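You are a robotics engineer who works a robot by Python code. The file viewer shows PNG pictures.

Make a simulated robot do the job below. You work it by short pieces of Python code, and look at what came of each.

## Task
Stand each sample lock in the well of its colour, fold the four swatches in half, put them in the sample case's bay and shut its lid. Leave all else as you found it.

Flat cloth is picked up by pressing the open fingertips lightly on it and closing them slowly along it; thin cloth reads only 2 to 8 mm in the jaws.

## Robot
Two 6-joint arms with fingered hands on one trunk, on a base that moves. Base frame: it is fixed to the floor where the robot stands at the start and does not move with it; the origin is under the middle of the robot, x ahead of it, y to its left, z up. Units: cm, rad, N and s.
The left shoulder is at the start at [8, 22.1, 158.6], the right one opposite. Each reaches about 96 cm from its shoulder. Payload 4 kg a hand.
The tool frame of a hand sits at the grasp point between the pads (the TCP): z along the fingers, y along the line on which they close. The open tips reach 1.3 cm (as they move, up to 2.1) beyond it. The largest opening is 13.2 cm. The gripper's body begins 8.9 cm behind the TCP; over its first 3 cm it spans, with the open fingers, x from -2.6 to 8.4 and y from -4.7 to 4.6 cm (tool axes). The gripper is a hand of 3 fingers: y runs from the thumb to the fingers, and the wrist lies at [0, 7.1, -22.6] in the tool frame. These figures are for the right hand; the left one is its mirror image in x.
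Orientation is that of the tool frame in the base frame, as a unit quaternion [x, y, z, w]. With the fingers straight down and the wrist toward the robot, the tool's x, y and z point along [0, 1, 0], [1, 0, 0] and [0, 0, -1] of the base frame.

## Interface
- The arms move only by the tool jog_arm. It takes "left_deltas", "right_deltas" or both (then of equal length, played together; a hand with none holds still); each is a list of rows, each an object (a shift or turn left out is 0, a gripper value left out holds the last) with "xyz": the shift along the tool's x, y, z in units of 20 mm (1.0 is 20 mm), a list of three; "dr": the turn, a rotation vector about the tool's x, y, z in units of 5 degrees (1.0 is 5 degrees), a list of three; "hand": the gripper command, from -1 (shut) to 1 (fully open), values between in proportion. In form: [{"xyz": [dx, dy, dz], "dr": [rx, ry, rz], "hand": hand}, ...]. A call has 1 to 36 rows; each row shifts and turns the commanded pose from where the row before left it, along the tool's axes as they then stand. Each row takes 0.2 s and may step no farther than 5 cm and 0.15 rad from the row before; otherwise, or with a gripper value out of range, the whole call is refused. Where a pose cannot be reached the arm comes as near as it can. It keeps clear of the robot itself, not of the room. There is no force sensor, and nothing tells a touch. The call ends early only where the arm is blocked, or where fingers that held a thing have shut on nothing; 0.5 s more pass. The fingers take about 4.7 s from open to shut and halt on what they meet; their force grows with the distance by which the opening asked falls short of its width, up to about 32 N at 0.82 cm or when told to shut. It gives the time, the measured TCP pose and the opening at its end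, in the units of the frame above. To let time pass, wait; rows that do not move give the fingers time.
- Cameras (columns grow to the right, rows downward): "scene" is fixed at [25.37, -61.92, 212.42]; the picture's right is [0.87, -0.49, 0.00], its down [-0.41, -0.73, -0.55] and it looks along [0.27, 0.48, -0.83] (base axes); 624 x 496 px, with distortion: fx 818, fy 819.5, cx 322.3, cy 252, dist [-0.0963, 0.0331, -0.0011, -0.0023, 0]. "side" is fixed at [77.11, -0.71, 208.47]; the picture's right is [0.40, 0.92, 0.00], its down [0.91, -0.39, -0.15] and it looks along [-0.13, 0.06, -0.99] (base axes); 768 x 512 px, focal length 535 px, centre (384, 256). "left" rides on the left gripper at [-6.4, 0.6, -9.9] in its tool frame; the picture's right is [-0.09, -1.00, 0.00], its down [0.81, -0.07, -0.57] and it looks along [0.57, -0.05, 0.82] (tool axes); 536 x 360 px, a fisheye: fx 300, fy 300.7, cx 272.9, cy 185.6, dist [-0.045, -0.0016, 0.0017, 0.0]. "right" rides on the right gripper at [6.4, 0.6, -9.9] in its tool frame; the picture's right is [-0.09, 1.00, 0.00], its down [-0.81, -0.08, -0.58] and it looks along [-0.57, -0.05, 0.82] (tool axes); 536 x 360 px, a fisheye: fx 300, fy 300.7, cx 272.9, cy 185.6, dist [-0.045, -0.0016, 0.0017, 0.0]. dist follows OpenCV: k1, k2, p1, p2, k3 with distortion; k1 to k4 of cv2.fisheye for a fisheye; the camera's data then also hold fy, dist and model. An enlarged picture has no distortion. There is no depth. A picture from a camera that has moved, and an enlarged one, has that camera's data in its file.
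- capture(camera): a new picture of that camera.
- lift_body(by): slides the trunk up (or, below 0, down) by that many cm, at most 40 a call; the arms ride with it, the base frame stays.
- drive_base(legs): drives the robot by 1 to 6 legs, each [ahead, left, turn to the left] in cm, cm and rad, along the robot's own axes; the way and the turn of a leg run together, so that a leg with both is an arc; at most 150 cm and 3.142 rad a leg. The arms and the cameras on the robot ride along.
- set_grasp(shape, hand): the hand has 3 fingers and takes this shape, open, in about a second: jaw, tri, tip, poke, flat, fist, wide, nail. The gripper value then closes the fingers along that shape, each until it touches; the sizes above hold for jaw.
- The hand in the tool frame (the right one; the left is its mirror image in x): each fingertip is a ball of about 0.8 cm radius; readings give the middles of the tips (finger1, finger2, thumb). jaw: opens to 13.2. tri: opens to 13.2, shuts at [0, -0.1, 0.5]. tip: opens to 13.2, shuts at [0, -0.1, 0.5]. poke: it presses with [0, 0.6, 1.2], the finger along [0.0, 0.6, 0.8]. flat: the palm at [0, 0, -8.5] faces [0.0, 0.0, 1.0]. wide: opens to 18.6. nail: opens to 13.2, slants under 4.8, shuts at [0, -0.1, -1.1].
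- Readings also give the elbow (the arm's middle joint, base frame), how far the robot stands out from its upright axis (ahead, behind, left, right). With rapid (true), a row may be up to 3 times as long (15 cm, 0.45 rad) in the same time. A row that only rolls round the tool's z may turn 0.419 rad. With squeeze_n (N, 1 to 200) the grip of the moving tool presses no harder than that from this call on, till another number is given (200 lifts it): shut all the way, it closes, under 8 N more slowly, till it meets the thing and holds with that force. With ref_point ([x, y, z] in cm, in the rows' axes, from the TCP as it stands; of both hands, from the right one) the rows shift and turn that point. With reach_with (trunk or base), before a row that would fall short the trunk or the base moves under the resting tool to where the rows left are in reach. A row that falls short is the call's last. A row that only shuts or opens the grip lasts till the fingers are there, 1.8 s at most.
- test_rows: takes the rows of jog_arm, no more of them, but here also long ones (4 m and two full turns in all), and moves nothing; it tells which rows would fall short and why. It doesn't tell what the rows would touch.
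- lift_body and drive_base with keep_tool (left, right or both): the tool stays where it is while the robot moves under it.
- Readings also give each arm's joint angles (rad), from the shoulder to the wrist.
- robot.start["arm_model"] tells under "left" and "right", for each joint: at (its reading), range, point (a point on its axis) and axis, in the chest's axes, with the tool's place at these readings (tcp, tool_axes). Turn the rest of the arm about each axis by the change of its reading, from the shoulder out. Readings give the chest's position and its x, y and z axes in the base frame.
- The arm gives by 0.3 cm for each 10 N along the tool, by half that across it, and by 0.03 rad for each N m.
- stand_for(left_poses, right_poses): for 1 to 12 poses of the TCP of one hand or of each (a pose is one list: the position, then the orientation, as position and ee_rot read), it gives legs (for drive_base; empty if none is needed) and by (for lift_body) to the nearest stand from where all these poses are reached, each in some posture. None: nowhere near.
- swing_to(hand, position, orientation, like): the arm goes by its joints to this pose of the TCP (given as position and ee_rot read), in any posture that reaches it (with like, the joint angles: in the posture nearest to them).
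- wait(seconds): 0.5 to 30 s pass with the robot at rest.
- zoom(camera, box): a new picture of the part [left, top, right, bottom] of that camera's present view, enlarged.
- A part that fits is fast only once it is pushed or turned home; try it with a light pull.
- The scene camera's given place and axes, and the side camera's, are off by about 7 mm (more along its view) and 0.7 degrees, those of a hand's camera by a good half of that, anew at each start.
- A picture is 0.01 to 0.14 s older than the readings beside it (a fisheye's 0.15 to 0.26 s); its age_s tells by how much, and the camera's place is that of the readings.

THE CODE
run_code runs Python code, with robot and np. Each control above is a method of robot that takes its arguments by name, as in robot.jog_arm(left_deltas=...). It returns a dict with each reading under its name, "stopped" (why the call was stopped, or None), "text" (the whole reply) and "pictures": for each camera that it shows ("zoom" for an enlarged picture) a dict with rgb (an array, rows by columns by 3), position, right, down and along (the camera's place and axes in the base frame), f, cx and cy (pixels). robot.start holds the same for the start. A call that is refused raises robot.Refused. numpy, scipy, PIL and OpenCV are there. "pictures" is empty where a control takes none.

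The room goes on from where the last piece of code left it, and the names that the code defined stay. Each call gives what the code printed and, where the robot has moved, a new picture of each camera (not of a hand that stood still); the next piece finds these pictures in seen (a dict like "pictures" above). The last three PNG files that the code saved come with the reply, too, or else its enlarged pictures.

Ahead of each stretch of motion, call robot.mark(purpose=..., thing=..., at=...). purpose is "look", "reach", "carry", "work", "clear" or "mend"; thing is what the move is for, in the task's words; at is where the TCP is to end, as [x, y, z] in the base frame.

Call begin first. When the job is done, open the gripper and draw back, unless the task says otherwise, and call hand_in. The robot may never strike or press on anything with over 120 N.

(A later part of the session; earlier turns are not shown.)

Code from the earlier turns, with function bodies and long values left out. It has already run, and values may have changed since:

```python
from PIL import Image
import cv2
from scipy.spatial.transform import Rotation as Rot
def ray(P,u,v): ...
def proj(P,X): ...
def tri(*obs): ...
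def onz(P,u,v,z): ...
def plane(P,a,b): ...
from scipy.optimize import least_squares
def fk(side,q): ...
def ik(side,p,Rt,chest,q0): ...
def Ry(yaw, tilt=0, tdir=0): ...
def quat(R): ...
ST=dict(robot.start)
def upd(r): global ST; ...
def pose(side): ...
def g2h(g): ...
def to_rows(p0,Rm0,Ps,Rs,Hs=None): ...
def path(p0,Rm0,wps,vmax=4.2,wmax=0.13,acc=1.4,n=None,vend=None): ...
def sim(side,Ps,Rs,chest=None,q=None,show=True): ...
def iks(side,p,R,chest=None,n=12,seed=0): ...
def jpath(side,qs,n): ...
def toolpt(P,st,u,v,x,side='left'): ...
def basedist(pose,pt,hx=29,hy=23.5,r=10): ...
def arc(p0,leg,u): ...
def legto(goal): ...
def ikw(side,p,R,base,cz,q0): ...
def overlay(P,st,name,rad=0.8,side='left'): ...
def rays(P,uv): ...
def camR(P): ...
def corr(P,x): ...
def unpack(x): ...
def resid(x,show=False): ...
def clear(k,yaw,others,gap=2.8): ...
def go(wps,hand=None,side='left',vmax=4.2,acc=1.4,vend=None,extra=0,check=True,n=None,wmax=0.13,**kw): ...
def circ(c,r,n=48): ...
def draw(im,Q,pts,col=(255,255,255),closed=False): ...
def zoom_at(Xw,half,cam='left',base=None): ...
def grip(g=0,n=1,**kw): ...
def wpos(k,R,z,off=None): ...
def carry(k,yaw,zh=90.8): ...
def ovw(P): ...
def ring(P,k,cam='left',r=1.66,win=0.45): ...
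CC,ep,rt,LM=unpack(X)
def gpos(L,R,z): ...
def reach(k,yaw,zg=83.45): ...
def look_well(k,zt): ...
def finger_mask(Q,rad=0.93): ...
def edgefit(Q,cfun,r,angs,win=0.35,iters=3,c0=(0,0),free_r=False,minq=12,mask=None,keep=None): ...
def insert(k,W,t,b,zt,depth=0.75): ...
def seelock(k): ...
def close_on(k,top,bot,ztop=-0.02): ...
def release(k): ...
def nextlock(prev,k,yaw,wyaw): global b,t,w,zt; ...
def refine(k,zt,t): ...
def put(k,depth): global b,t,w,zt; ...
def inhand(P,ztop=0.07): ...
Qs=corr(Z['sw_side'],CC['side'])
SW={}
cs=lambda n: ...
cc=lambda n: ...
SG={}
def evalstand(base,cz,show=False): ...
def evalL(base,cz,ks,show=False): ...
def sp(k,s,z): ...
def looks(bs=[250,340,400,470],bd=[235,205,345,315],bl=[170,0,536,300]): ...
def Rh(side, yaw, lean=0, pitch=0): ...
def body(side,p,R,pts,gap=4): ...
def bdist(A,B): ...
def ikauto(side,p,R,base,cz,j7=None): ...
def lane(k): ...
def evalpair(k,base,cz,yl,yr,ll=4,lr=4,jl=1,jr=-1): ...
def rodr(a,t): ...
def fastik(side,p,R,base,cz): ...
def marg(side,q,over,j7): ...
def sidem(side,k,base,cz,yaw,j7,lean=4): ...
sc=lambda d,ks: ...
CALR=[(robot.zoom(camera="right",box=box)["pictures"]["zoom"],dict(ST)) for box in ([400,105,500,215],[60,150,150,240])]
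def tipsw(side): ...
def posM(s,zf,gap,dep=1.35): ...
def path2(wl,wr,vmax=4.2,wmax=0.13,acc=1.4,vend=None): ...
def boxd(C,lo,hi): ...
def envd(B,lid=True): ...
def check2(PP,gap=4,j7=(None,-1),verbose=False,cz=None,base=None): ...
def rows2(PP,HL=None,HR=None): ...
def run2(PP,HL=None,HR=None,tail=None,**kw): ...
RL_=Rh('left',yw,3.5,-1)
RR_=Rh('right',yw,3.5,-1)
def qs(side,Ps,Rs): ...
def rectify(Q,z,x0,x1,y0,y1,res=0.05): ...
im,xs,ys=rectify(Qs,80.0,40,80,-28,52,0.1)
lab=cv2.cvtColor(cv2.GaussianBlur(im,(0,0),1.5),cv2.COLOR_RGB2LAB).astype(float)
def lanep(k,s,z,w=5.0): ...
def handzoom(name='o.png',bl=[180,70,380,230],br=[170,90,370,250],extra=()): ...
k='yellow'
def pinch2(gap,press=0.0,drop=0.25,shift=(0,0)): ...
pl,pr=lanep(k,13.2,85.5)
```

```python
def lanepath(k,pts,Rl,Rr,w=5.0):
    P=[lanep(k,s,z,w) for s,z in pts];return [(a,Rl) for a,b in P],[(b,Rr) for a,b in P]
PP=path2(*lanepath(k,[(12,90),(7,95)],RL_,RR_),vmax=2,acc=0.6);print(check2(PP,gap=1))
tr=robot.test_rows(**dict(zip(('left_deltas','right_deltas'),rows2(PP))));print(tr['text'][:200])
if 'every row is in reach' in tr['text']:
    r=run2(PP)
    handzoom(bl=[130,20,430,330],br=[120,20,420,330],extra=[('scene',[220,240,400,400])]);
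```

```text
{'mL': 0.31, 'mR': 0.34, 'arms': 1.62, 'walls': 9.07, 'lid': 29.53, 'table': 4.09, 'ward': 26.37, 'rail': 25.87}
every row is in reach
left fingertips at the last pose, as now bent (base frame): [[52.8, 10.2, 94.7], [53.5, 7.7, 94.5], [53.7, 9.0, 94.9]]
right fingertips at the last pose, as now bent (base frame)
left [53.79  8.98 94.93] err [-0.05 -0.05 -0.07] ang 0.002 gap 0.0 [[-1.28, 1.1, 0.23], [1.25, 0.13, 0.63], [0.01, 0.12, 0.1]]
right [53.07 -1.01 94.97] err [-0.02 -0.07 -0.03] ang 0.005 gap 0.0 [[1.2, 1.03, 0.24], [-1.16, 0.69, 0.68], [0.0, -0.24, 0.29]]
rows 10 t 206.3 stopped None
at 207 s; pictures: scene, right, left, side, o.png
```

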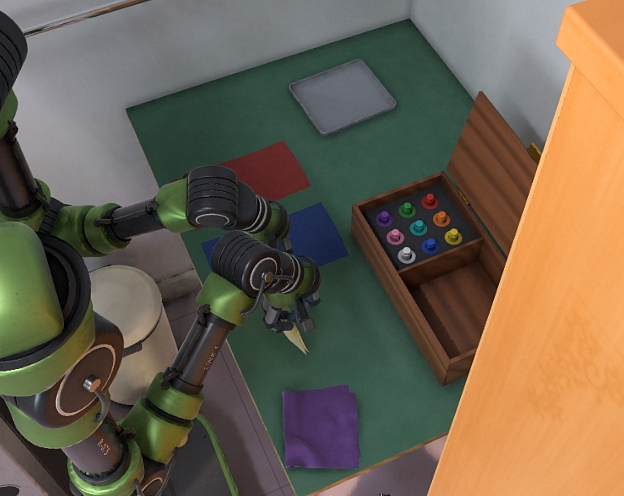

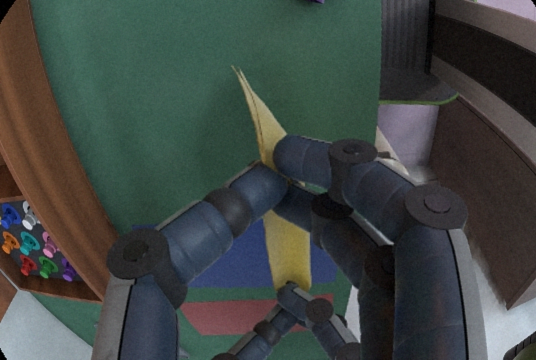

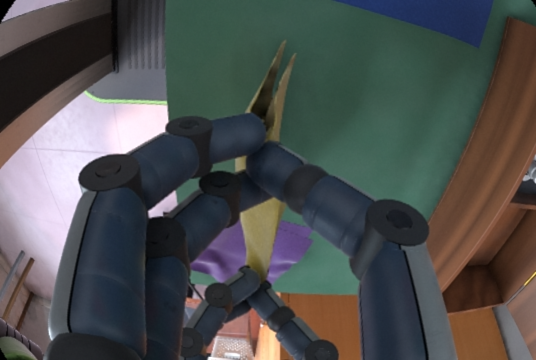

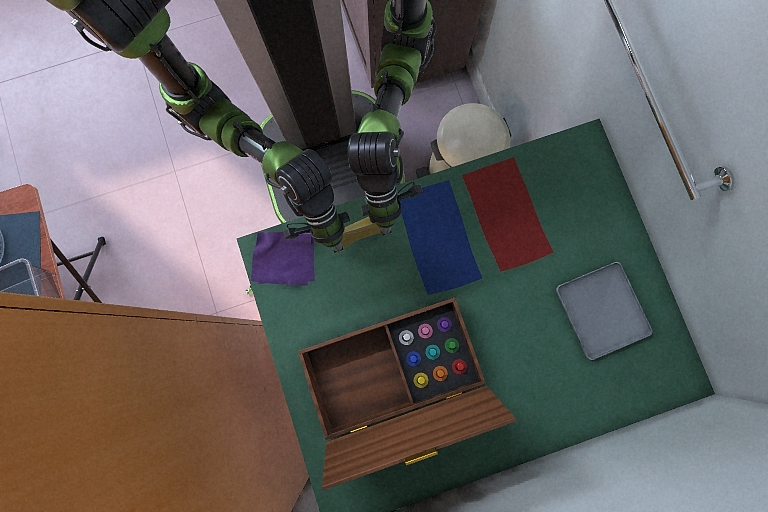

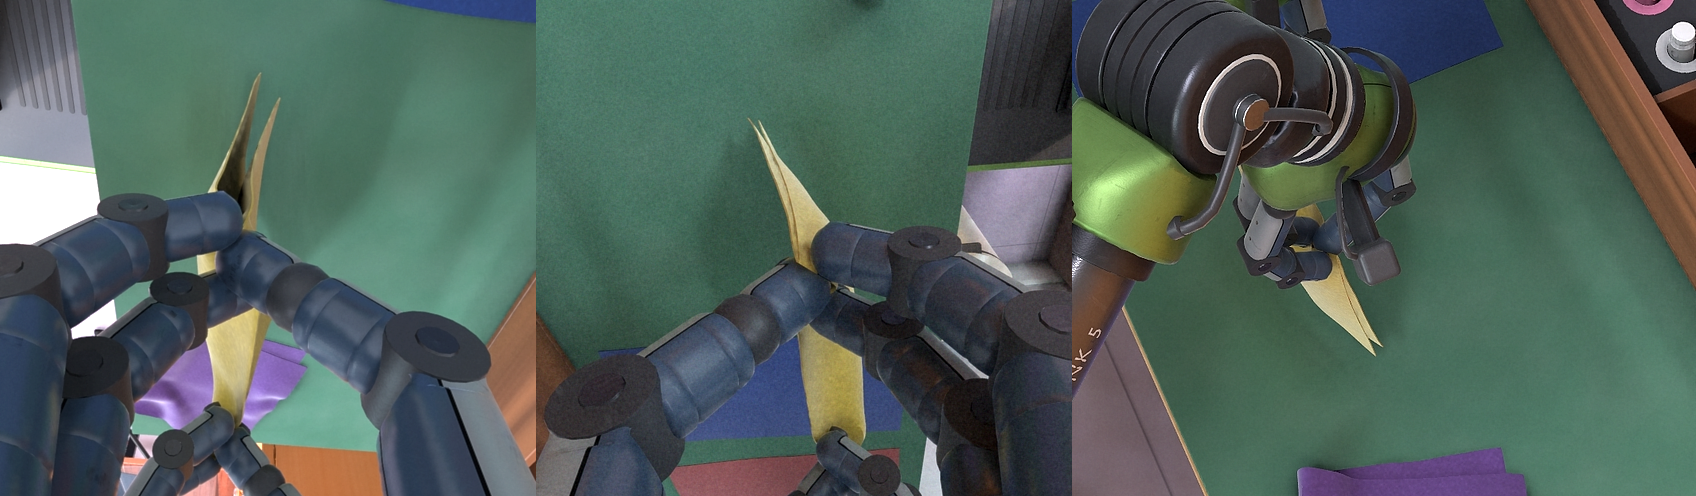

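```python
def tiltb(R,deg,k): 
    u=SG[k]['u'] if isinstance(k,str) else k
    return Rot.from_rotvec(np.array([u[1],-u[0],0])*np.radians(deg)).as_matrix()@R
def lanepath(k,pts,Rl,Rr,w=5.0):
    P=[(lanep(k,s,z,w),t) for s,z,t in pts];return [(a,tiltb(Rl,t,k)) for (a,b),t in P],[(b,tiltb(Rr,t,k)) for (a,b),t in P]
print(tiltb(RL_,15,k)@[0,0,-10])
PP=path2(*lanepath(k,[(9.3,91.7,3),(13.5,87.2,9),(18.5,83.0,15)],RL_,RR_),vmax=1.8,acc=0.6);print(check2(PP,gap=1))
robot.mark(purpose="work",thing="yellow swatch",at=PP[1][0][-1].tolist())
tr=robot.test_rows(**dict(zip(('left_deltas','right_deltas'),rows2(PP))));print(tr['text'][:100])
if 'every row is in reach' in tr['text']:
    r=run2(PP)
    handzoom(bl=[20,20,380,330],br=[180,20,520,330],extra=[('scene',[220,240,400,400])]);
```

```text
[-2.36  0.79  9.68]
{'mL': 0.32, 'mR': 0.37, 'arms': 1.8, 'walls': 5.07, 'lid': 25.57, 'table': 1.39, 'ward': 26.09, 'rail': 25.64}
every row is in reach
left fingertips at the last pose, as now bent (base frame): [[64.4, 9.4, 82.5]
left [65.33  8.22 83.08] err [0.02 0.05 0.08] ang 0.003 gap 0.0 [[-1.28, 1.1, 0.23], [1.25, 0.13, 0.63], [0.01, 0.12, 0.1]]
right [64.61 -1.73 83.  ] err [0.05 0.08 0.  ] ang 0.005 gap 0.0 [[1.2, 1.03, 0.24], [-1.16, 0.69, 0.68], [0.0, -0.24, 0.29]]
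rows 13 t 209.9 stopped None
at 210 s; pictures: scene, right, left, side, o.png
```

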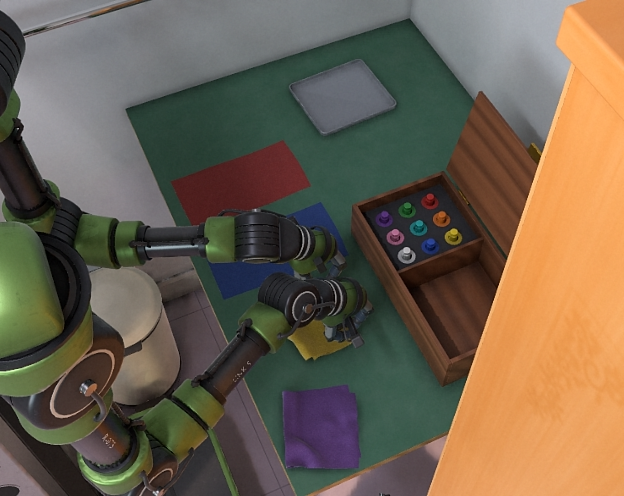

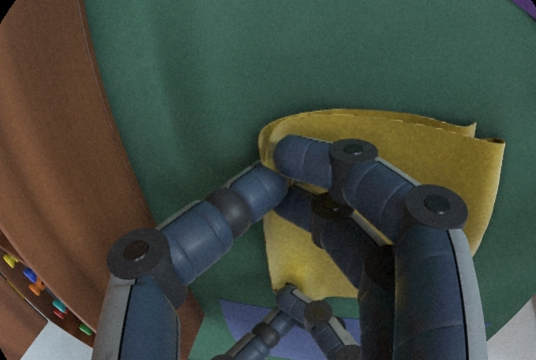

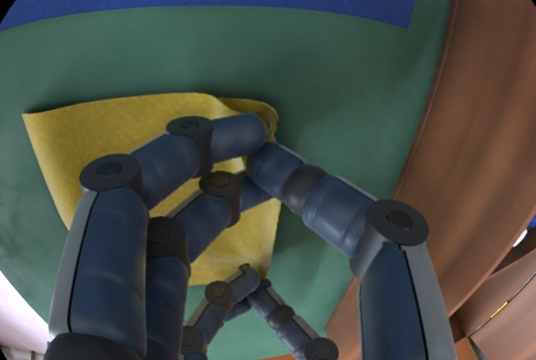

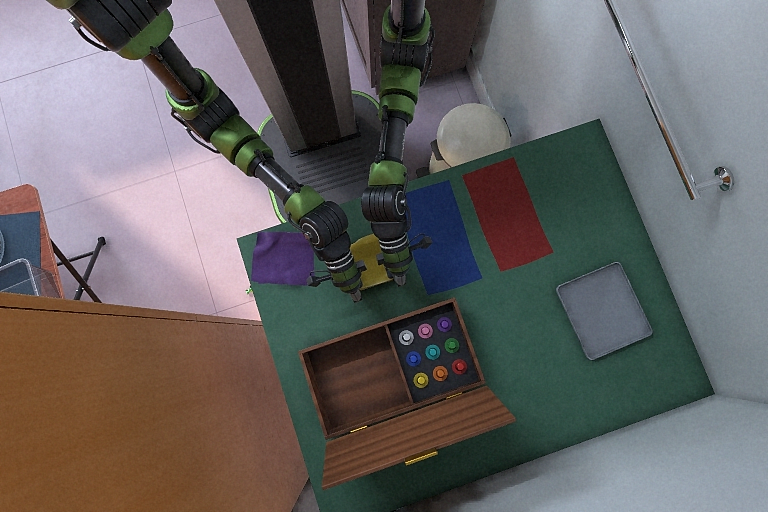

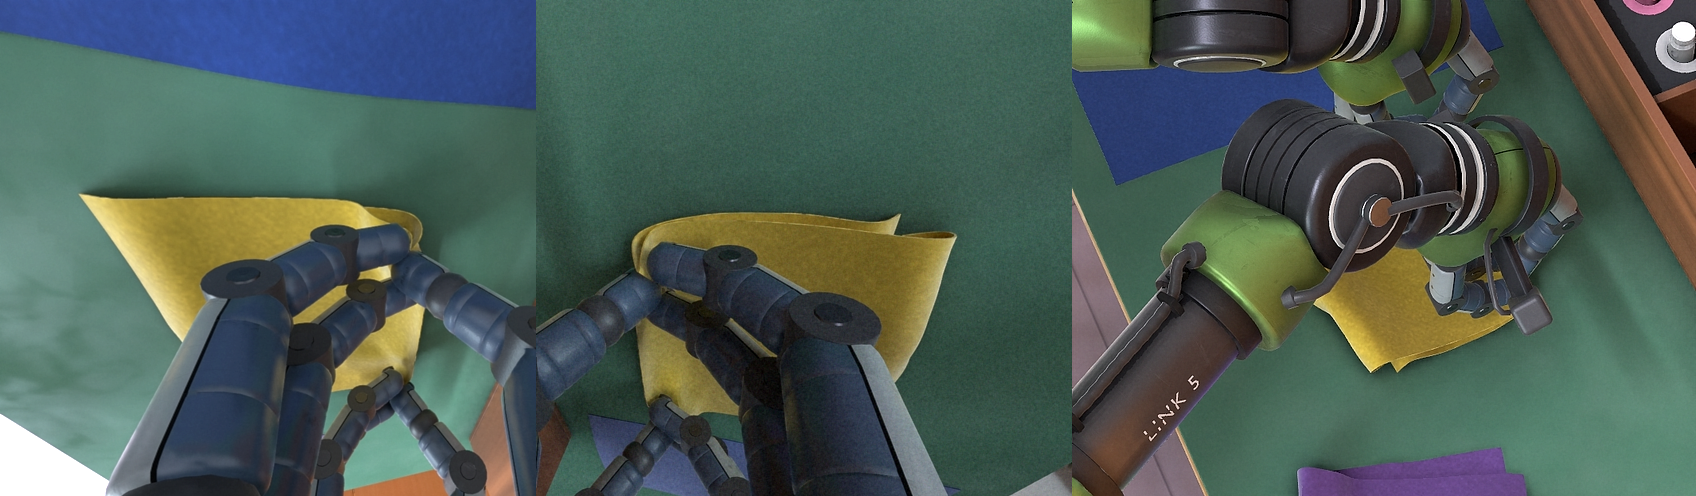

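```python
L=handzoom(bl=[10,80,150,240],br=[410,90,530,200],extra=[('scene',[275,310,365,375])]);
QR=seen['right'];print(onz(QR,503,141,80.3),onz(QR,475,124,80.1),onz(corr(seen['left'],CC['left']),23,114,80.1))
```

```text
[53.92 -2.   80.3 ] [55.65 -2.67 80.1 ] [53.91 11.14 80.1 ]
at 214 s; pictures: o.png
```

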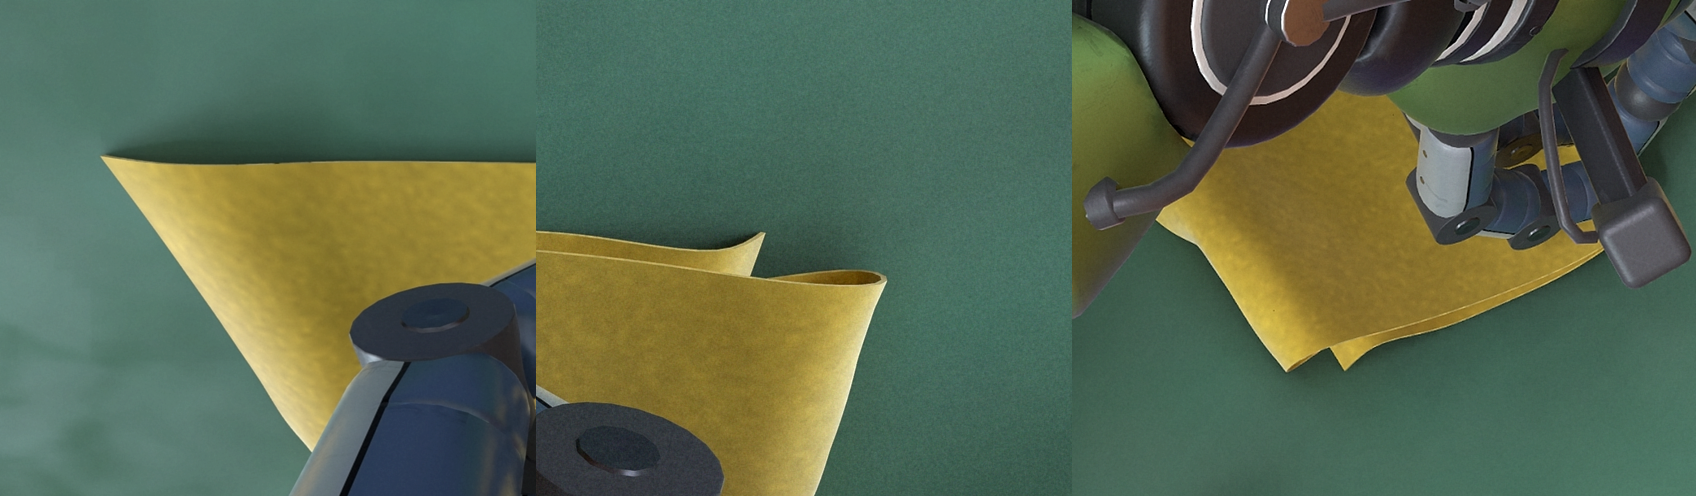

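```python
def open2(gap):
    r=upd(robot.jog_arm(left_deltas=[{'hand':g2h(gap)}],right_deltas=[{'hand':g2h(gap)}]));print(ST['left_finger_gap'],ST['right_finger_gap'],r['stopped']);return r
robot.mark(purpose="clear",thing="yellow swatch",at=lanep(k,16.5,86)[1].tolist())
open2(3.2)
r=run2(path2(*lanepath(k,[(17.8,85,14),(15.5,86,12)],RL_,RR_),vmax=2,acc=0.8))
L=handzoom(bl=[20,20,400,330],br=[160,20,520,330],extra=[('side',[325,210,425,310])]);
```

```text
3.31 3.24 None
left [62.38  8.38 86.  ] err [ 0.06 -0.01  0.  ] ang 0.009 gap 3.32 [[-1.22, 2.34, 0.41], [1.23, 2.31, 0.52], [-0.03, -2.62, 0.37]]
right [61.56 -1.61 85.97] err [-0.01 -0.03 -0.03] ang 0.006 gap 3.31 [[1.2, 2.44, 0.45], [-1.18, 2.41, 0.52], [-0.01, -2.57, 0.43]]
rows 5 t 216.5 stopped None
at 216 s; pictures: scene, right, left, side, o.png
```

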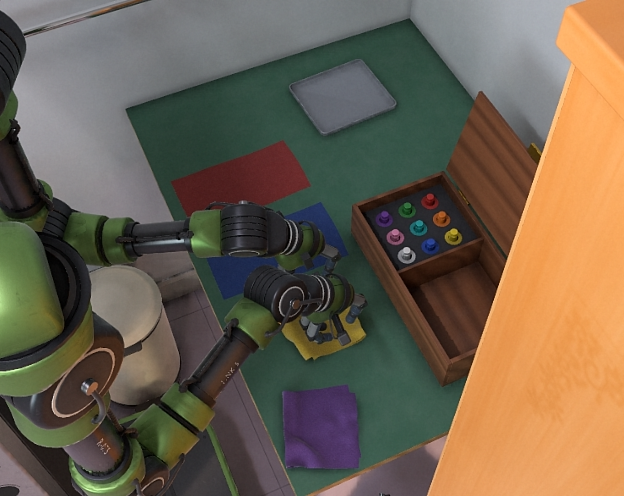

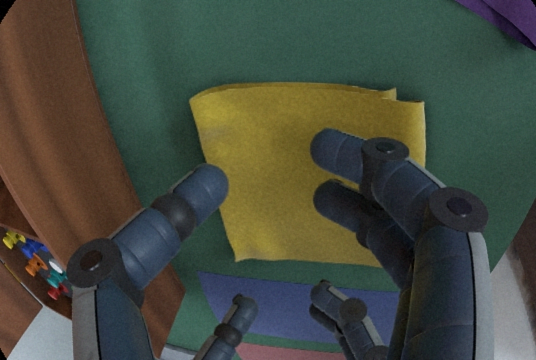

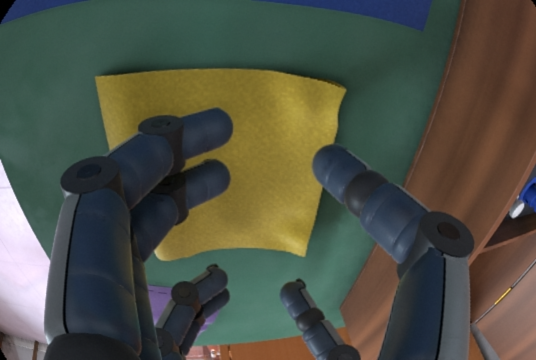

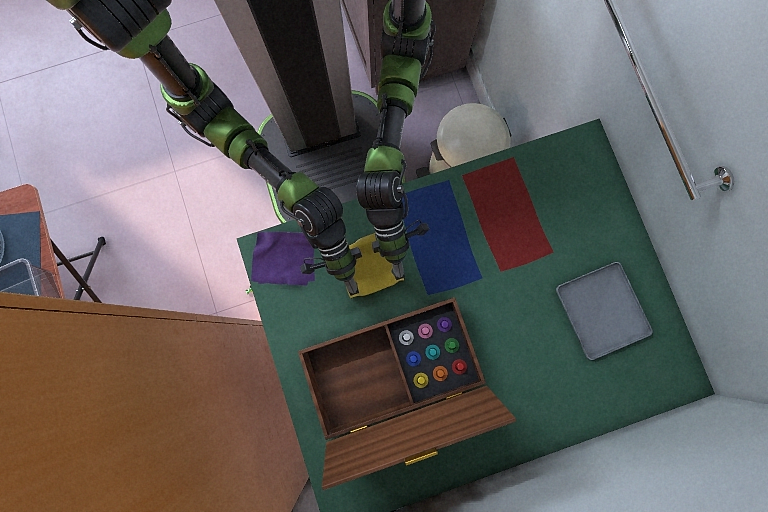

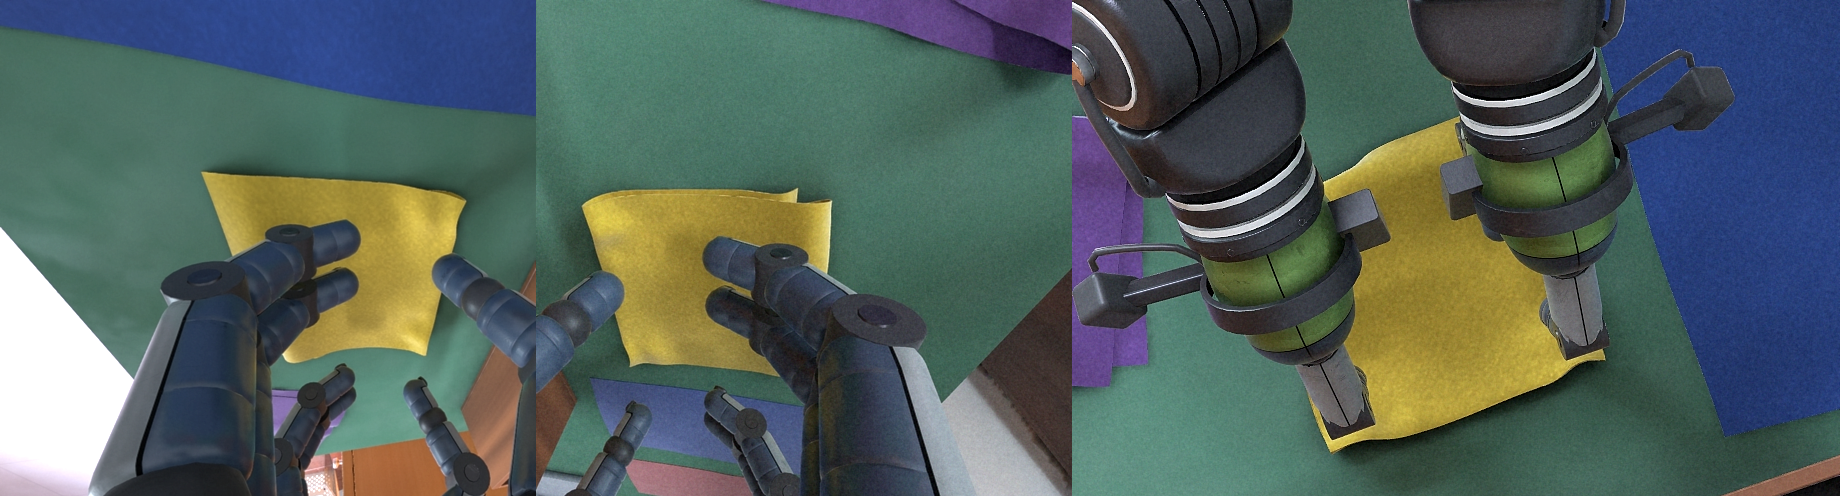

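```python
ra=robot.zoom(camera="right",box=[295,115,385,225])["pictures"]["zoom"];rb=robot.zoom(camera="right",box=[160,150,240,230])["pictures"]["zoom"]
Image.fromarray(np.vstack([np.hstack([overlay(ra,ST,'',side='right'),overlay(rb,ST,'',side='right')]),np.hstack([overlay(c[0],c[1],'',side='right') for c in CALR])])).save('o.png')
la=robot.zoom(camera="left",box=[80,55,200,175])["pictures"]["zoom"];lb=robot.zoom(camera="left",box=[255,50,365,160])["pictures"]["zoom"]
rc=robot.zoom(camera="right",box=[350,65,450,165])["pictures"]["zoom"];rd=robot.zoom(camera="right",box=[170,65,270,165])["pictures"]["zoom"]
Image.fromarray(cv2.convertScaleAbs(np.vstack([np.hstack([la['rgb'],lb['rgb']]),np.hstack([rc['rgb'],rd['rgb']])]),alpha=1.3)).save('o2.png')
RST=dict(ST)
```

```text
at 216 s; pictures: o.png, o2.png
```

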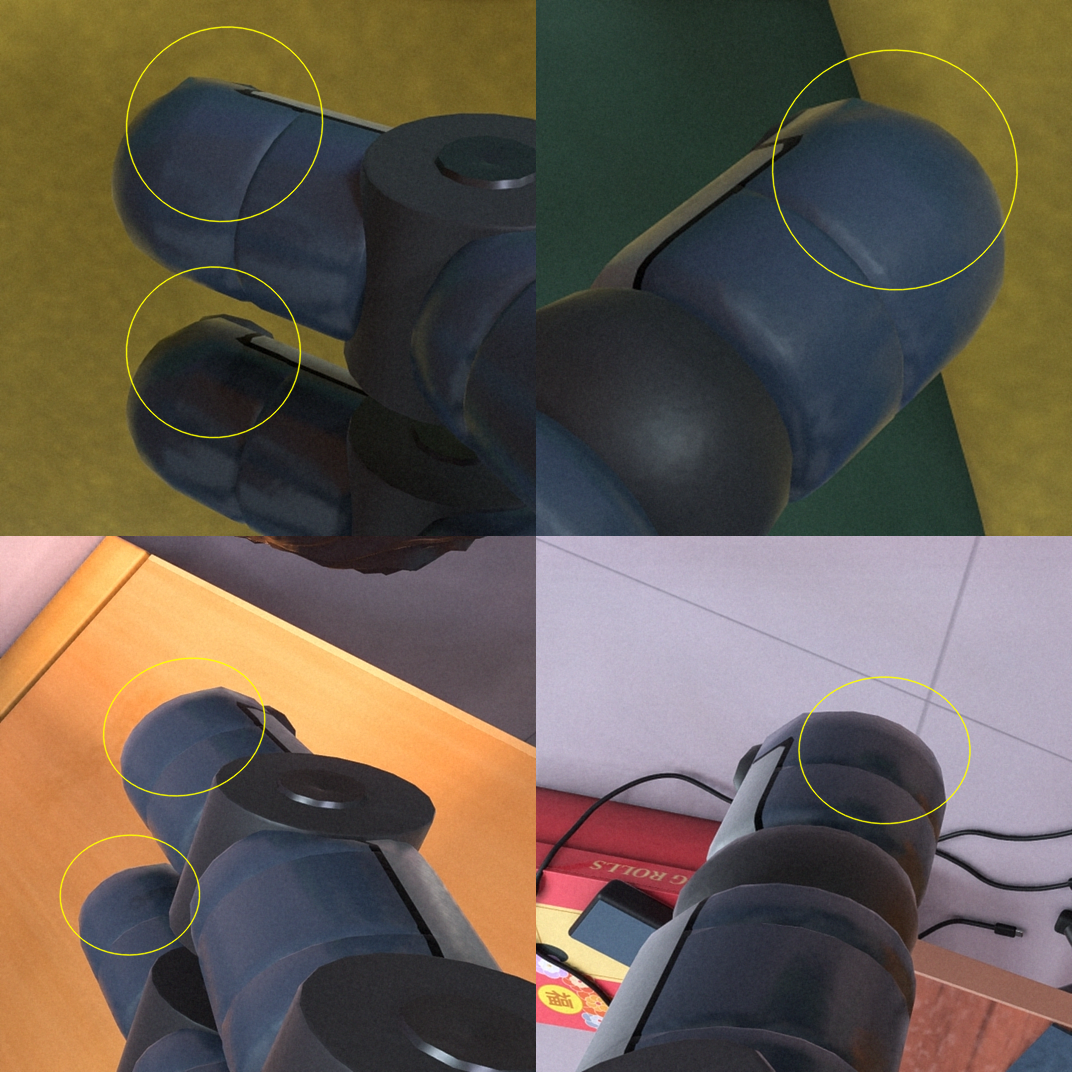

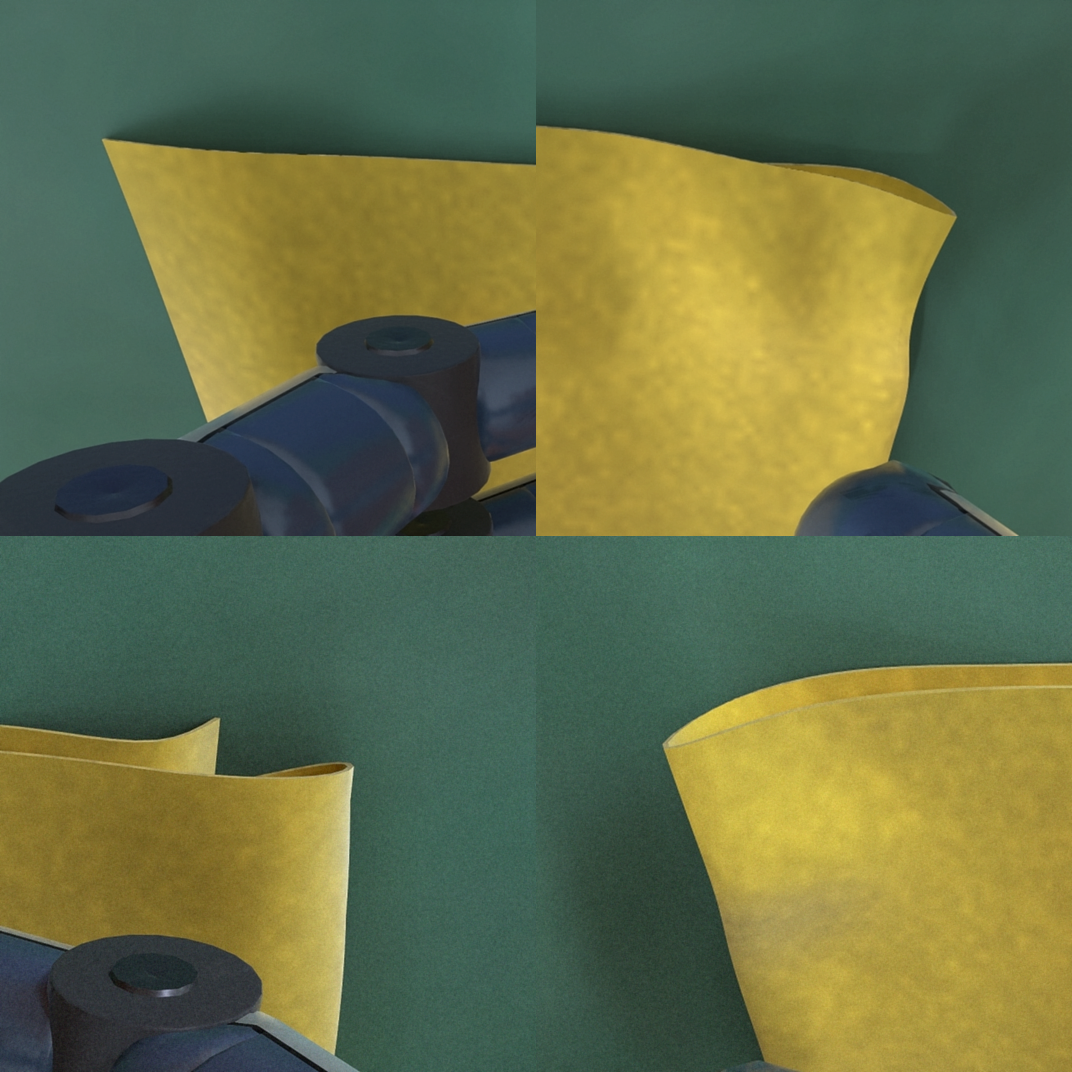

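```python
TR=[(ra,RST,0,[(160,97),(132,122),(116,155),(113,190),(122,220),(145,250)]),(ra,RST,1,[(175,330),(148,352),(131,385),(127,415),(136,445),(155,470)]),
    (rb,RST,2,[(u-536,v) for u,v in [(880,105),(915,117),(955,143),(985,180),(1002,225),(1002,275),(988,312)]]),
    (CALR[0][0],CALR[0][1],0,[(u,v-536) for u,v in [(200,690),(165,699),(138,720),(122,750),(121,780)]]),(CALR[0][0],CALR[0][1],1,[(u,v-536) for u,v in [(135,866),(105,879),(85,902),(79,925)]]),
    (CALR[1][0],CALR[1][1],2,[(u-536,v-536) for u,v in [(825,712),(870,716),(910,733),(935,760),(944,795)]])]
Pr=seen['right'];Pl=seen['left']
def resR(x):
    r=list(x[:3]/0.3)+list(x[3:]/0.005)
    for P,st,i,uv in TR:
        Q=corr(P,x);p=np.array(st['right_position']);R=Rot.from_quat(st['right_ee_rot']).as_matrix()
        w=p+R@np.array(st['right_fingertips'][i])-Q['position'];D=rays(Q,uv)@camR(Q).T
        r+=list((np.linalg.norm(np.cross(D,w),axis=1)-0.8)/0.12)
    o,d=ray(corr(Pr,x),198,273);w=np.r_[SW['blue fr'][:2],80]-o;r+=list((w-d*(w@d))/0.15)
    return np.array(r)
s_=least_squares(resR,np.zeros(6));CC['right']=s_.x
with np.printoptions(precision=3): print(s_.x,s_.fun[-3:])
cl=lambda P:corr(P,CC['left']);cr=lambda P:corr(P,CC['right']);cs_=lambda P:corr(P,CC['side']);cc_=lambda P:corr(P,CC['scene'])
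Qd=cs_(L[2])
print('crease R',tri((cr(rd),664-536,745-536),(Qd,1333-1072,452),(cl(Pl),305,256)))
print('crease L',tri((cl(lb),956-536,216),(Qd,1604-1072,359),(cr(Pr),235,261)))
ysc=robot.zoom(camera="scene",box=[275,305,375,375])["pictures"]["zoom"]
for zz in (80,80.4,80.8): print(zz,'topR',onz(cr(rc),352,766-536,zz),'botR',onz(cr(rc),218,718-536,zz),'topL',onz(cl(la),103,140,zz))
```

```text
[ 0.066 -0.397  0.431  0.006 -0.    -0.   ] [-0.018 -0.854 -1.34 ]
crease R (array([66.32, -3.81, 81.73]), [0.11, 0.13, 0.09])
crease L (array([67.36,  9.61, 81.36]), [0.01, 0.06, 0.05])
80 topR [54.39 -2.42 80.  ] botR [55.98 -3.16 80.  ] topL [53.8  11.13 80.  ]
80.4 topR [54.51 -2.59 80.4 ] botR [56.05 -3.31 80.4 ] topL [53.97 11.24 80.4 ]
80.8 topR [54.63 -2.75 80.8 ] botR [56.13 -3.46 80.8 ] topL [54.14 11.34 80.8 ]
at 216 s; pictures: 293_zoom.png
```

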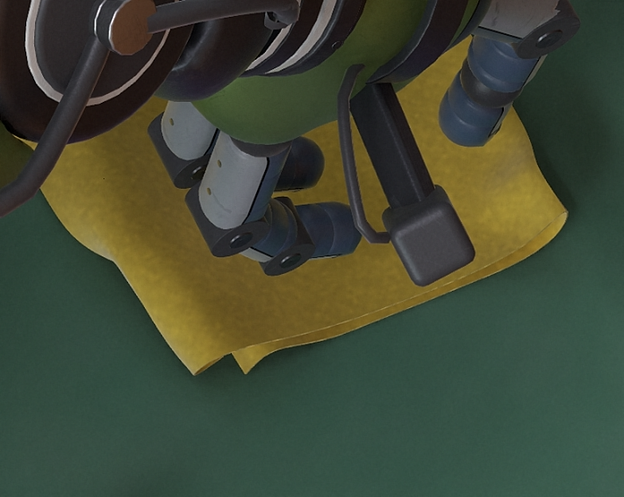

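```python
b0=ST['robot x, y, heading']
def foldposes(k,yl,yr,ll=3.5,lr=3.5):
    Rl=Rh('left',yl,ll);Rr=Rh('right',yr,lr)
    wl,wr=lanepath(k,[(13.2,81.4,0),(12,90,0),(5,94.5,3),(9,92,5),(19,83,12),(17,81.4,0),(17,90,0)],Rl,Rr)
    return [([a[0] for a in wl],[a[1] for a in wl]),([a[0] for a in wr],[a[1] for a in wr])]
for cz in (129,132,135):
    for k_,yl in (('red',176.6),('red',168),('blue',165),('blue',158),('blue',150)):
        print(cz,k_,yl,check2(foldposes(k_,yl,SG[k_]['yaw']+180),j7=(1,-1),cz=cz))
qa=fastik('left',np.array([62,24,92.]),Rh('left',-165,3),b0,132)[0];qb=fastik('left',np.array([63,44.5,88.]),Rh('left',172,3.5),b0,132)[0];print(qa,qb)
C=Rot.from_euler('z',b0[2]).as_matrix();o=np.array([b0[0]+.2,b0[1],132])
for u in np.linspace(0,1,9):
    P,R,pts=fk('left',qa+(qb-qa)*u);P=C@P+o;R=C@R;pts=pts@C.T+o;B=body('left',P,R,pts,3.3)
    print(P,'ymin %.1f'%(B[0][:20,1]-B[1][:20]).min(),{a:round(float(b),1) for a,b in envd(B).items()})
```

```text
129 red 176.6 {'mL': 0.14, 'mR': 0.21, 'arms': 1.2, 'walls': 12.21, 'lid': 28.52, 'table': 0.08, 'ward': 40.57, 'rail': 6.56}
129 red 168 {'mL': 0.09, 'mR': 0.21, 'arms': 1.84, 'walls': 12.21, 'lid': 28.52, 'table': 0.08, 'ward': 40.57, 'rail': 6.6}
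129 blue 165 {'mL': -0.05, 'mR': 0.18, 'arms': 1.85, 'walls': 3.96, 'lid': 24.46, 'table': 0.08, 'ward': 32.14, 'rail': 23.93}
129 blue 158 {'mL': -0.04, 'mR': 0.18, 'arms': 1.95, 'walls': 3.96, 'lid': 24.46, 'table': 0.08, 'ward': 32.14, 'rail': 24.12}
129 blue 150 {'mL': -0.02, 'mR': 0.18, 'arms': 2.13, 'walls': 3.96, 'lid': 24.46, 'table': 0.08, 'ward': 32.14, 'rail': 23.31}
132 red 176.6 {'mL': 0.19, 'mR': 0.13, 'arms': 1.08, 'walls': 12.21, 'lid': 28.52, 'table': 0.08, 'ward': 40.65, 'rail': 6.56}
132 red 168 {'mL': 0.17, 'mR': 0.13, 'arms': 1.71, 'walls': 12.21, 'lid': 28.52, 'table': 0.08, 'ward': 40.65, 'rail': 6.6}
132 blue 165 {'mL': -0.0, 'mR': 0.25, 'arms': 1.85, 'walls': 3.96, 'lid': 24.46, 'table': 0.08, 'ward': 32.09, 'rail': 23.93}
132 blue 158 {'mL': 0.01, 'mR': 0.25, 'arms': 1.95, 'walls': 3.96, 'lid': 24.46, 'table': 0.08, 'ward': 32.09, 'rail': 24.12}
132 blue 150 {'mL': 0.03, 'mR': 0.25, 'arms': 2.13, 'walls': 3.96, 'lid': 24.46, 'table': 0.08, 'ward': 32.09, 'rail': 23.31}
135 red 176.6 {'mL': 0.23, 'mR': 0.05, 'arms': 0.77, 'walls': 12.21, 'lid': 28.52, 'table': 0.08, 'ward': 40.55, 'rail': 6.56}
135 red 168 {'mL': 0.26, 'mR': 0.05, 'arms': 1.46, 'walls': 12.21, 'lid': 28.52, 'table': 0.08, 'ward': 40.55, 'rail': 6.6}
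135 blue 165 {'mL': 0.05, 'mR': 0.32, 'arms': 1.85, 'walls': 3.96, 'lid': 24.46, 'table': 0.08, 'ward': 32.07, 'rail': 23.93}
135 blue 158 {'mL': 0.06, 'mR': 0.32, 'arms': 1.95, 'walls': 3.96, 'lid': 24.46, 'table': 0.08, 'ward': 32.07, 'rail': 24.12}
135 blue 150 {'mL': 0.08, 'mR': 0.32, 'arms': 2.13, 'walls': 3.96, 'lid': 24.46, 'table': 0.08, 'ward': 32.07, 'rail': 23.31}
[-0.04  0.    0.    2.29 -0.22 -1.63 -2.81] [ 0.63  0.09  0.    2.05  0.44 -1.59  2.64]
[62.   24.02 92.  ] ymin 17.9 {'walls': 12.5, 'lid': 30.6, 'table': 10.7, 'ward': 55.4, 'rail': 28.1}
[65.74 20.58 93.2 ] ymin 16.8 {'walls': 9.2, 'lid': 28.8, 'table': 11.6, 'ward': 54.3, 'rail': 29.0}
[71.24 21.14 96.43] ymin 17.6 {'walls': 7.8, 'lid': 25.0, 'table': 14.1, 'ward': 55.1, 'rail': 26.9}
[76.03 26.51 99.43] ymin 22.7 {'walls': 11.8, 'lid': 22.8, 'table': 15.3, 'ward': 60.2, 'rail': 24.1}
[ 77.81  35.01 100.14] ymin 25.4 {'walls': 17.2, 'lid': 25.9, 'table': 15.1, 'ward': 62.9, 'rail': 21.1}
[75.76 43.27 97.85] ymin 31.8 {'walls': 20.3, 'lid': 31.6, 'table': 14.2, 'ward': 64.7, 'rail': 15.6}
[70.96 48.06 93.56] ymin 35.2 {'walls': 23.0, 'lid': 35.0, 'table': 11.4, 'ward': 65.2, 'rail': 13.2}
[65.88 48.02 89.54] ymin 38.3 {'walls': 24.9, 'lid': 37.1, 'table': 8.1, 'ward': 65.7, 'rail': 11.2}
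[63.01 44.48 88.  ] ymin 40.4 {'walls': 26.1, 'lid': 38.4, 'table': 6.7, 'ward': 66.4, 'rail': 8.8}
at 216 s; pictures: none, as the robot has not moved
```

```python
robot.mark(purpose="reach",thing="red swatch",at=lanep('red',13.2,81.4)[0].tolist())
r=upd(robot.lift_body(by=-7.6,keep_tool="both"));print(ST['chest position'],ST['left_position'],ST['right_position'],r['stopped'])
PP=path2([((62,14,90),Rh('left',-175,3,8)),((62,24,92),Rh('left',-165,3))],[((61.5,0.5,88),Rh('right',175.7,3.5,8)),((61.5,4,89),Rh('right',176,3.5,4))]);print(check2(PP))
r=run2(PP,3.8,3.8)
k='red';RL_=Rh('left',171,3.5,0);RR_=Rh('right',SG[k]['yaw']+180,3.5,0)
tl=lanep(k,13.1,87)[0];qb=fastik('left',tl,RL_,b0,ST['chest position'][2])[0]
try:
    r=upd(robot.swing_to(hand='left',position=tl.tolist(),orientation=quat(RL_),like=qb.tolist()));print(r['text'])
except robot.Refused as ex: print('refused',ex)
```

```text
[13.51, 6.76, 133.71] [62.34, 8.37, 86.06] [61.56, -1.6, 86.05] None
{'mL': 0.21, 'mR': 0.36, 'arms': 2.07, 'walls': 7.72, 'lid': 27.85, 'table': 4.48, 'ward': 26.44, 'rail': 28.13}
left [62.05 23.97 91.91] err [ 0.05 -0.03 -0.09] ang 0.009 gap 3.9 [[-1.18, 2.69, 0.47], [1.13, 2.67, 0.5], [0.02, -2.78, 0.35]]
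right [61.54  4.05 88.95] err [ 0.04  0.05 -0.05] ang 0.008 gap 3.87 [[1.22, 2.71, 0.48], [-1.19, 2.68, 0.49], [0.01, -2.77, 0.26]]
rows 7 t 220.1 stopped None
clock: 226.9
left_position: [62.69, 44.6, 86.94]
left_ee_rot: [-0.649, 0.76, -0.019, -0.023]
left_finger_gap: 3.9
left_shape: jaw
left_fingertips: [[-1.18, 2.69, 0.47], [1.13, 2.67, 0.5], [0.02, -2.78, 0.35]]
left_joint angles: [0.635, 0.049, 0.0, 2.025, 0.461, -1.531, 2.583]
left_elbow: [28.4, 30.8, 96.5]
right_position: [61.55, 4.09, 88.94]
right_ee_rot: [-0.678, 0.734, -0.006, 0.046]
right_finger_gap: 3.87
right_shape: jaw
right_fingertips: [[1.22, 2.71, 0.48], [-1.19, 2.68, 0.49], [0.01, -2.77, 0.26]]
right_joint angles: [-0.627, 0.098, 0.0, 2.009, -0.372, -1.421, -2.592]
right_elbow: [25.5, -12.3, 96.8]
trunk travel left (down, up): [-58.8, 25.2]
robot x, y, heading: [13.12, 6.83, -0.107]
stands out: [55.0, 29.0, 52.0, 32.0]
chest position: [13.56, 6.87, 133.71]
chest axes: [[0.9947, -0.1023, -0.0018], [0.1023, 0.9948, -0.0009], [0.0019, 0.0008, 1.0]]
at 227 s; pictures: scene, right, left, side
```

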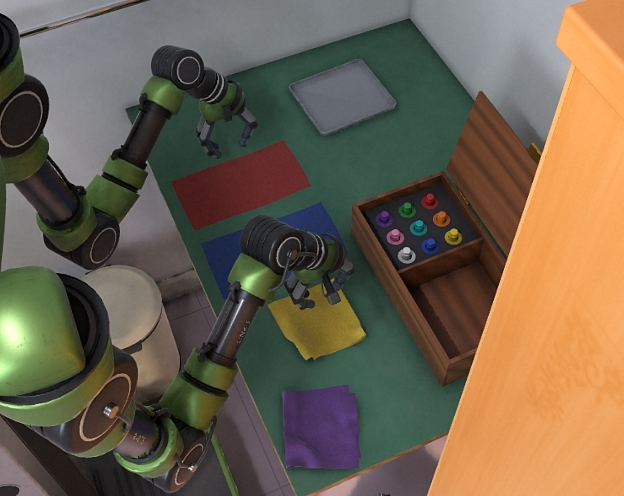

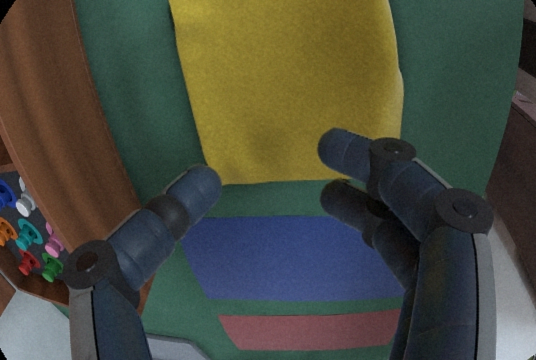

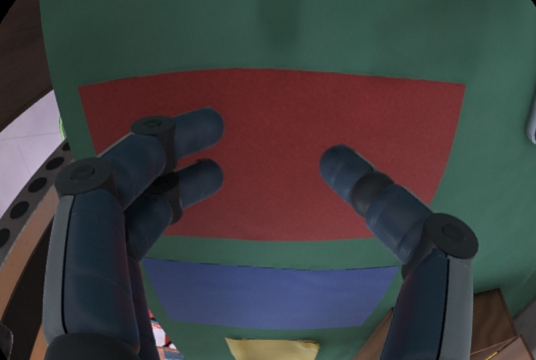

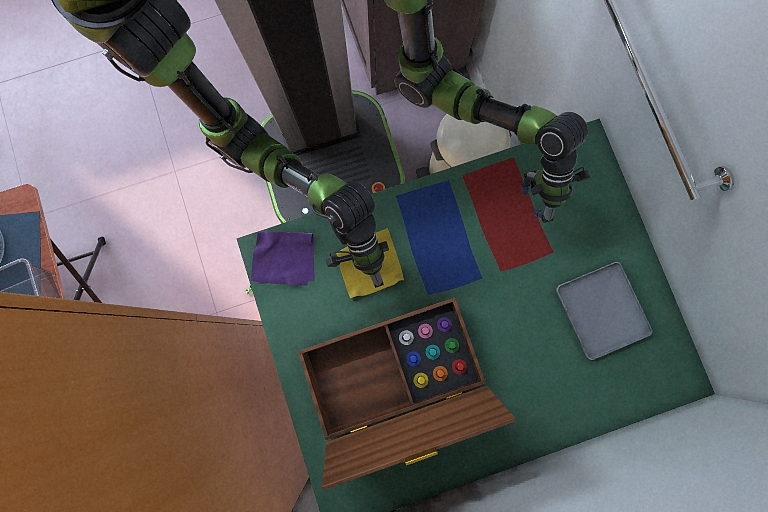

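```python
import inspect
from PIL import Image
a=robot.capture(camera='side')['pictures']['side']; b=robot.capture(camera='scene')['pictures']['scene']
Image.fromarray(a['rgb']).save('a.png'); Image.fromarray(b['rgb']).save('b.png')
print(SG['red'],SG['blue'])
print(ST.keys())
```

```text
{'n': array([49.35, 40.58]), 'f': array([75.01, 39.08]), 'u': array([ 1.  , -0.06]), 'c': array([62.18, 39.83]), 'yaw': np.float64(-3.352605974082856), 'l': np.float64(6.849999999999986), 'r': np.float64(7.299999999999985)} {'n': array([48.05, 23.22]), 'f': array([73.55, 20.44]), 'u': array([ 0.99, -0.11]), 'c': array([60.8 , 21.83]), 'yaw': np.float64(-6.2226530671809375), 'l': np.float64(6.899999999999986), 'r': np.float64(7.3499999999999845)}
dict_keys(['stopped', 'text', 'clock', 'left_position', 'left_ee_rot', 'left_finger_gap', 'left_shape', 'left_fingertips', 'left_joint angles', 'left_elbow', 'right_position', 'right_ee_rot', 'right_finger_gap', 'right_shape', 'right_fingertips', 'right_joint angles', 'right_elbow', 'trunk travel left (down, up)', 'robot x, y, heading', 'stands out', 'chest position', 'chest axes', 'pictures', 'arm_model', "left joints allow a turn about the tool's z of", "right joints allow a turn about the tool's z of", 'stopped in row 2 (left hand)', 'stopped in row 2 (right hand)'])
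at 227 s; pictures: a.png, b.png
```

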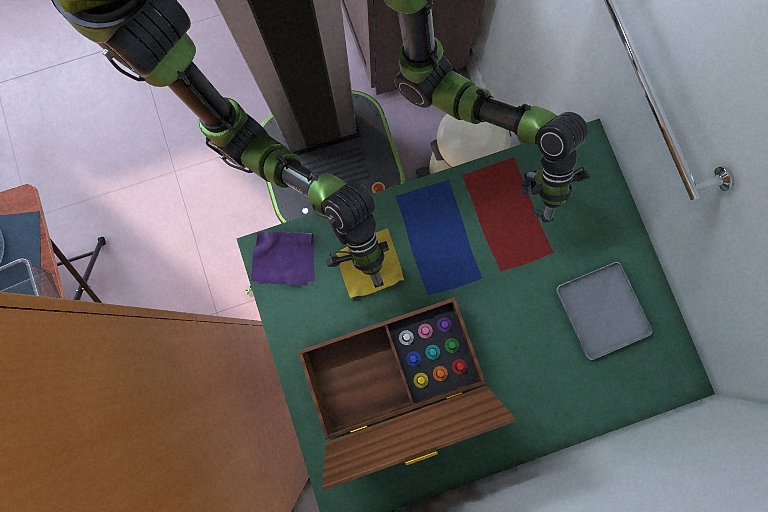

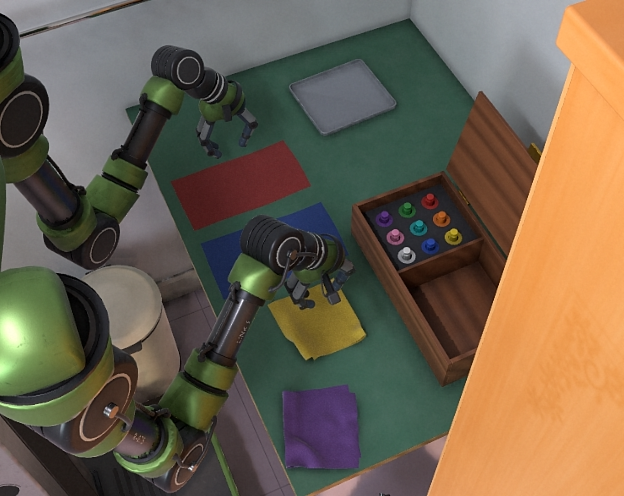

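```python
k='red'
print(pose('left')[0],pose('right')[0],ST['left_joint angles'],ST['right_joint angles'])
a,b=lanep(k,13.1,83.2)
pl,Rl=pose('left');pr,Rr=pose('right')
wl=[((pl+a)/2+[0,0,0.5],RL_),(a+[0,0,0.9],RL_),(a,RL_)]
mid=(pr+b)/2;mid[2]=88
wr=[(mid,RR_),(b+[0,-1.5,2.0],RR_),(b,RR_)]
PP=path2(wl,wr,vend=0.8)
print(check2(PP,verbose=True))
rl,rr=rows2(PP)
print(robot.test_rows(left_deltas=rl,right_deltas=rr)['text'])
```

```text
[62.69 44.6  86.94] [61.55  4.09 88.94] [0.635, 0.049, 0.0, 2.025, 0.461, -1.531, 2.583] [-0.627, 0.098, 0.0, 2.009, -0.372, -1.421, -2.592]
0 [62.69 44.6  86.88] [ 0.64  0.06  0.    2.    0.46 -1.52  2.58] 0.42 [61.56  4.84 88.94] [-0.64  0.12  0.    1.97 -0.37 -1.42 -2.58] 0.42 26.0
1 [62.69 44.6  86.71] [ 0.64  0.06  0.    2.    0.46 -1.52  2.58] 0.42 [61.6   6.89 88.9 ] [-0.68  0.16  0.    1.93 -0.39 -1.43 -2.55] 0.45 24.6
2 [62.69 44.6  86.42] [ 0.64  0.05  0.    1.99  0.46 -1.51  2.58] 0.42 [61.66 10.23 88.75] [-0.73  0.21  0.    1.86 -0.41 -1.44 -2.5 ] 0.5 22.4
3 [62.7  44.59 86.05] [ 0.64  0.05  0.    1.99  0.46 -1.5   2.57] 0.43 [61.74 14.26 88.46] [-0.8   0.28  0.    1.76 -0.44 -1.45 -2.44] 0.56 19.5
4 [62.7  44.59 85.67] [ 0.64  0.05  0.    1.98  0.46 -1.49  2.57] 0.43 [61.82 18.29 88.1 ] [-0.85  0.35  0.    1.65 -0.45 -1.45 -2.39] 0.56 16.7
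5 [62.7  44.59 85.32] [ 0.64  0.04  0.    1.97  0.46 -1.48  2.56] 0.44 [61.9  22.31 87.7 ] [-0.91  0.42  0.    1.52 -0.48 -1.43 -2.32] 0.58 13.5
6 [62.71 44.59 85.03] [ 0.64  0.04  0.    1.97  0.46 -1.47  2.56] 0.44 [62.01 26.27 87.16] [-0.96  0.5   0.    1.38 -0.5  -1.39 -2.25] 0.61 9.7
7 [62.71 44.58 84.71] [ 0.64  0.04  0.    1.96  0.46 -1.46  2.56] 0.45 [62.08 29.62 86.47] [-0.99  0.57  0.    1.24 -0.53 -1.35 -2.18] 0.6 6.5
8 [62.71 44.58 84.32] [ 0.64  0.03  0.    1.95  0.46 -1.45  2.55] 0.45 [62.12 32.16 85.64] [-1.02  0.64  0.    1.11 -0.55 -1.31 -2.12] 0.45 4.0
9 [62.71 44.58 83.82] [ 0.64  0.03  0.    1.94  0.46 -1.44  2.54] 0.46 [62.13 33.74 84.59] [-1.03  0.68  0.    1.   -0.56 -1.26 -2.07] 0.35 2.4
10 [62.71 44.58 83.37] [ 0.64  0.03  0.    1.93  0.46 -1.43  2.54] 0.46 [62.13 34.37 83.59] [-1.04  0.7   0.    0.94 -0.57 -1.23 -2.04] 0.29 1.7
11 [62.71 44.58 83.2 ] [ 0.64  0.03  0.    1.93  0.46 -1.42  2.54] 0.47 [62.13 34.6  83.2 ] [-1.04  0.71  0.    0.91 -0.58 -1.21 -2.03] 0.27 1.5
{'mL': 0.42, 'mR': 0.27, 'arms': 1.49, 'walls': 8.43, 'lid': 27.99, 'table': 1.88, 'ward': 30.25, 'rail': 8.54}
every row is in reach
left fingertips at the last pose, as now bent (base frame): [[60.2, 46.1, 82.7], [59.9, 43.8, 82.8], [65.5, 44.1, 82.9]]
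right fingertips at the last pose, as now bent (base frame): [[59.2, 33.5, 82.7], [59.3, 35.9, 82.8], [64.7, 34.4, 82.8]]
at 227 s; pictures: scene, side
```

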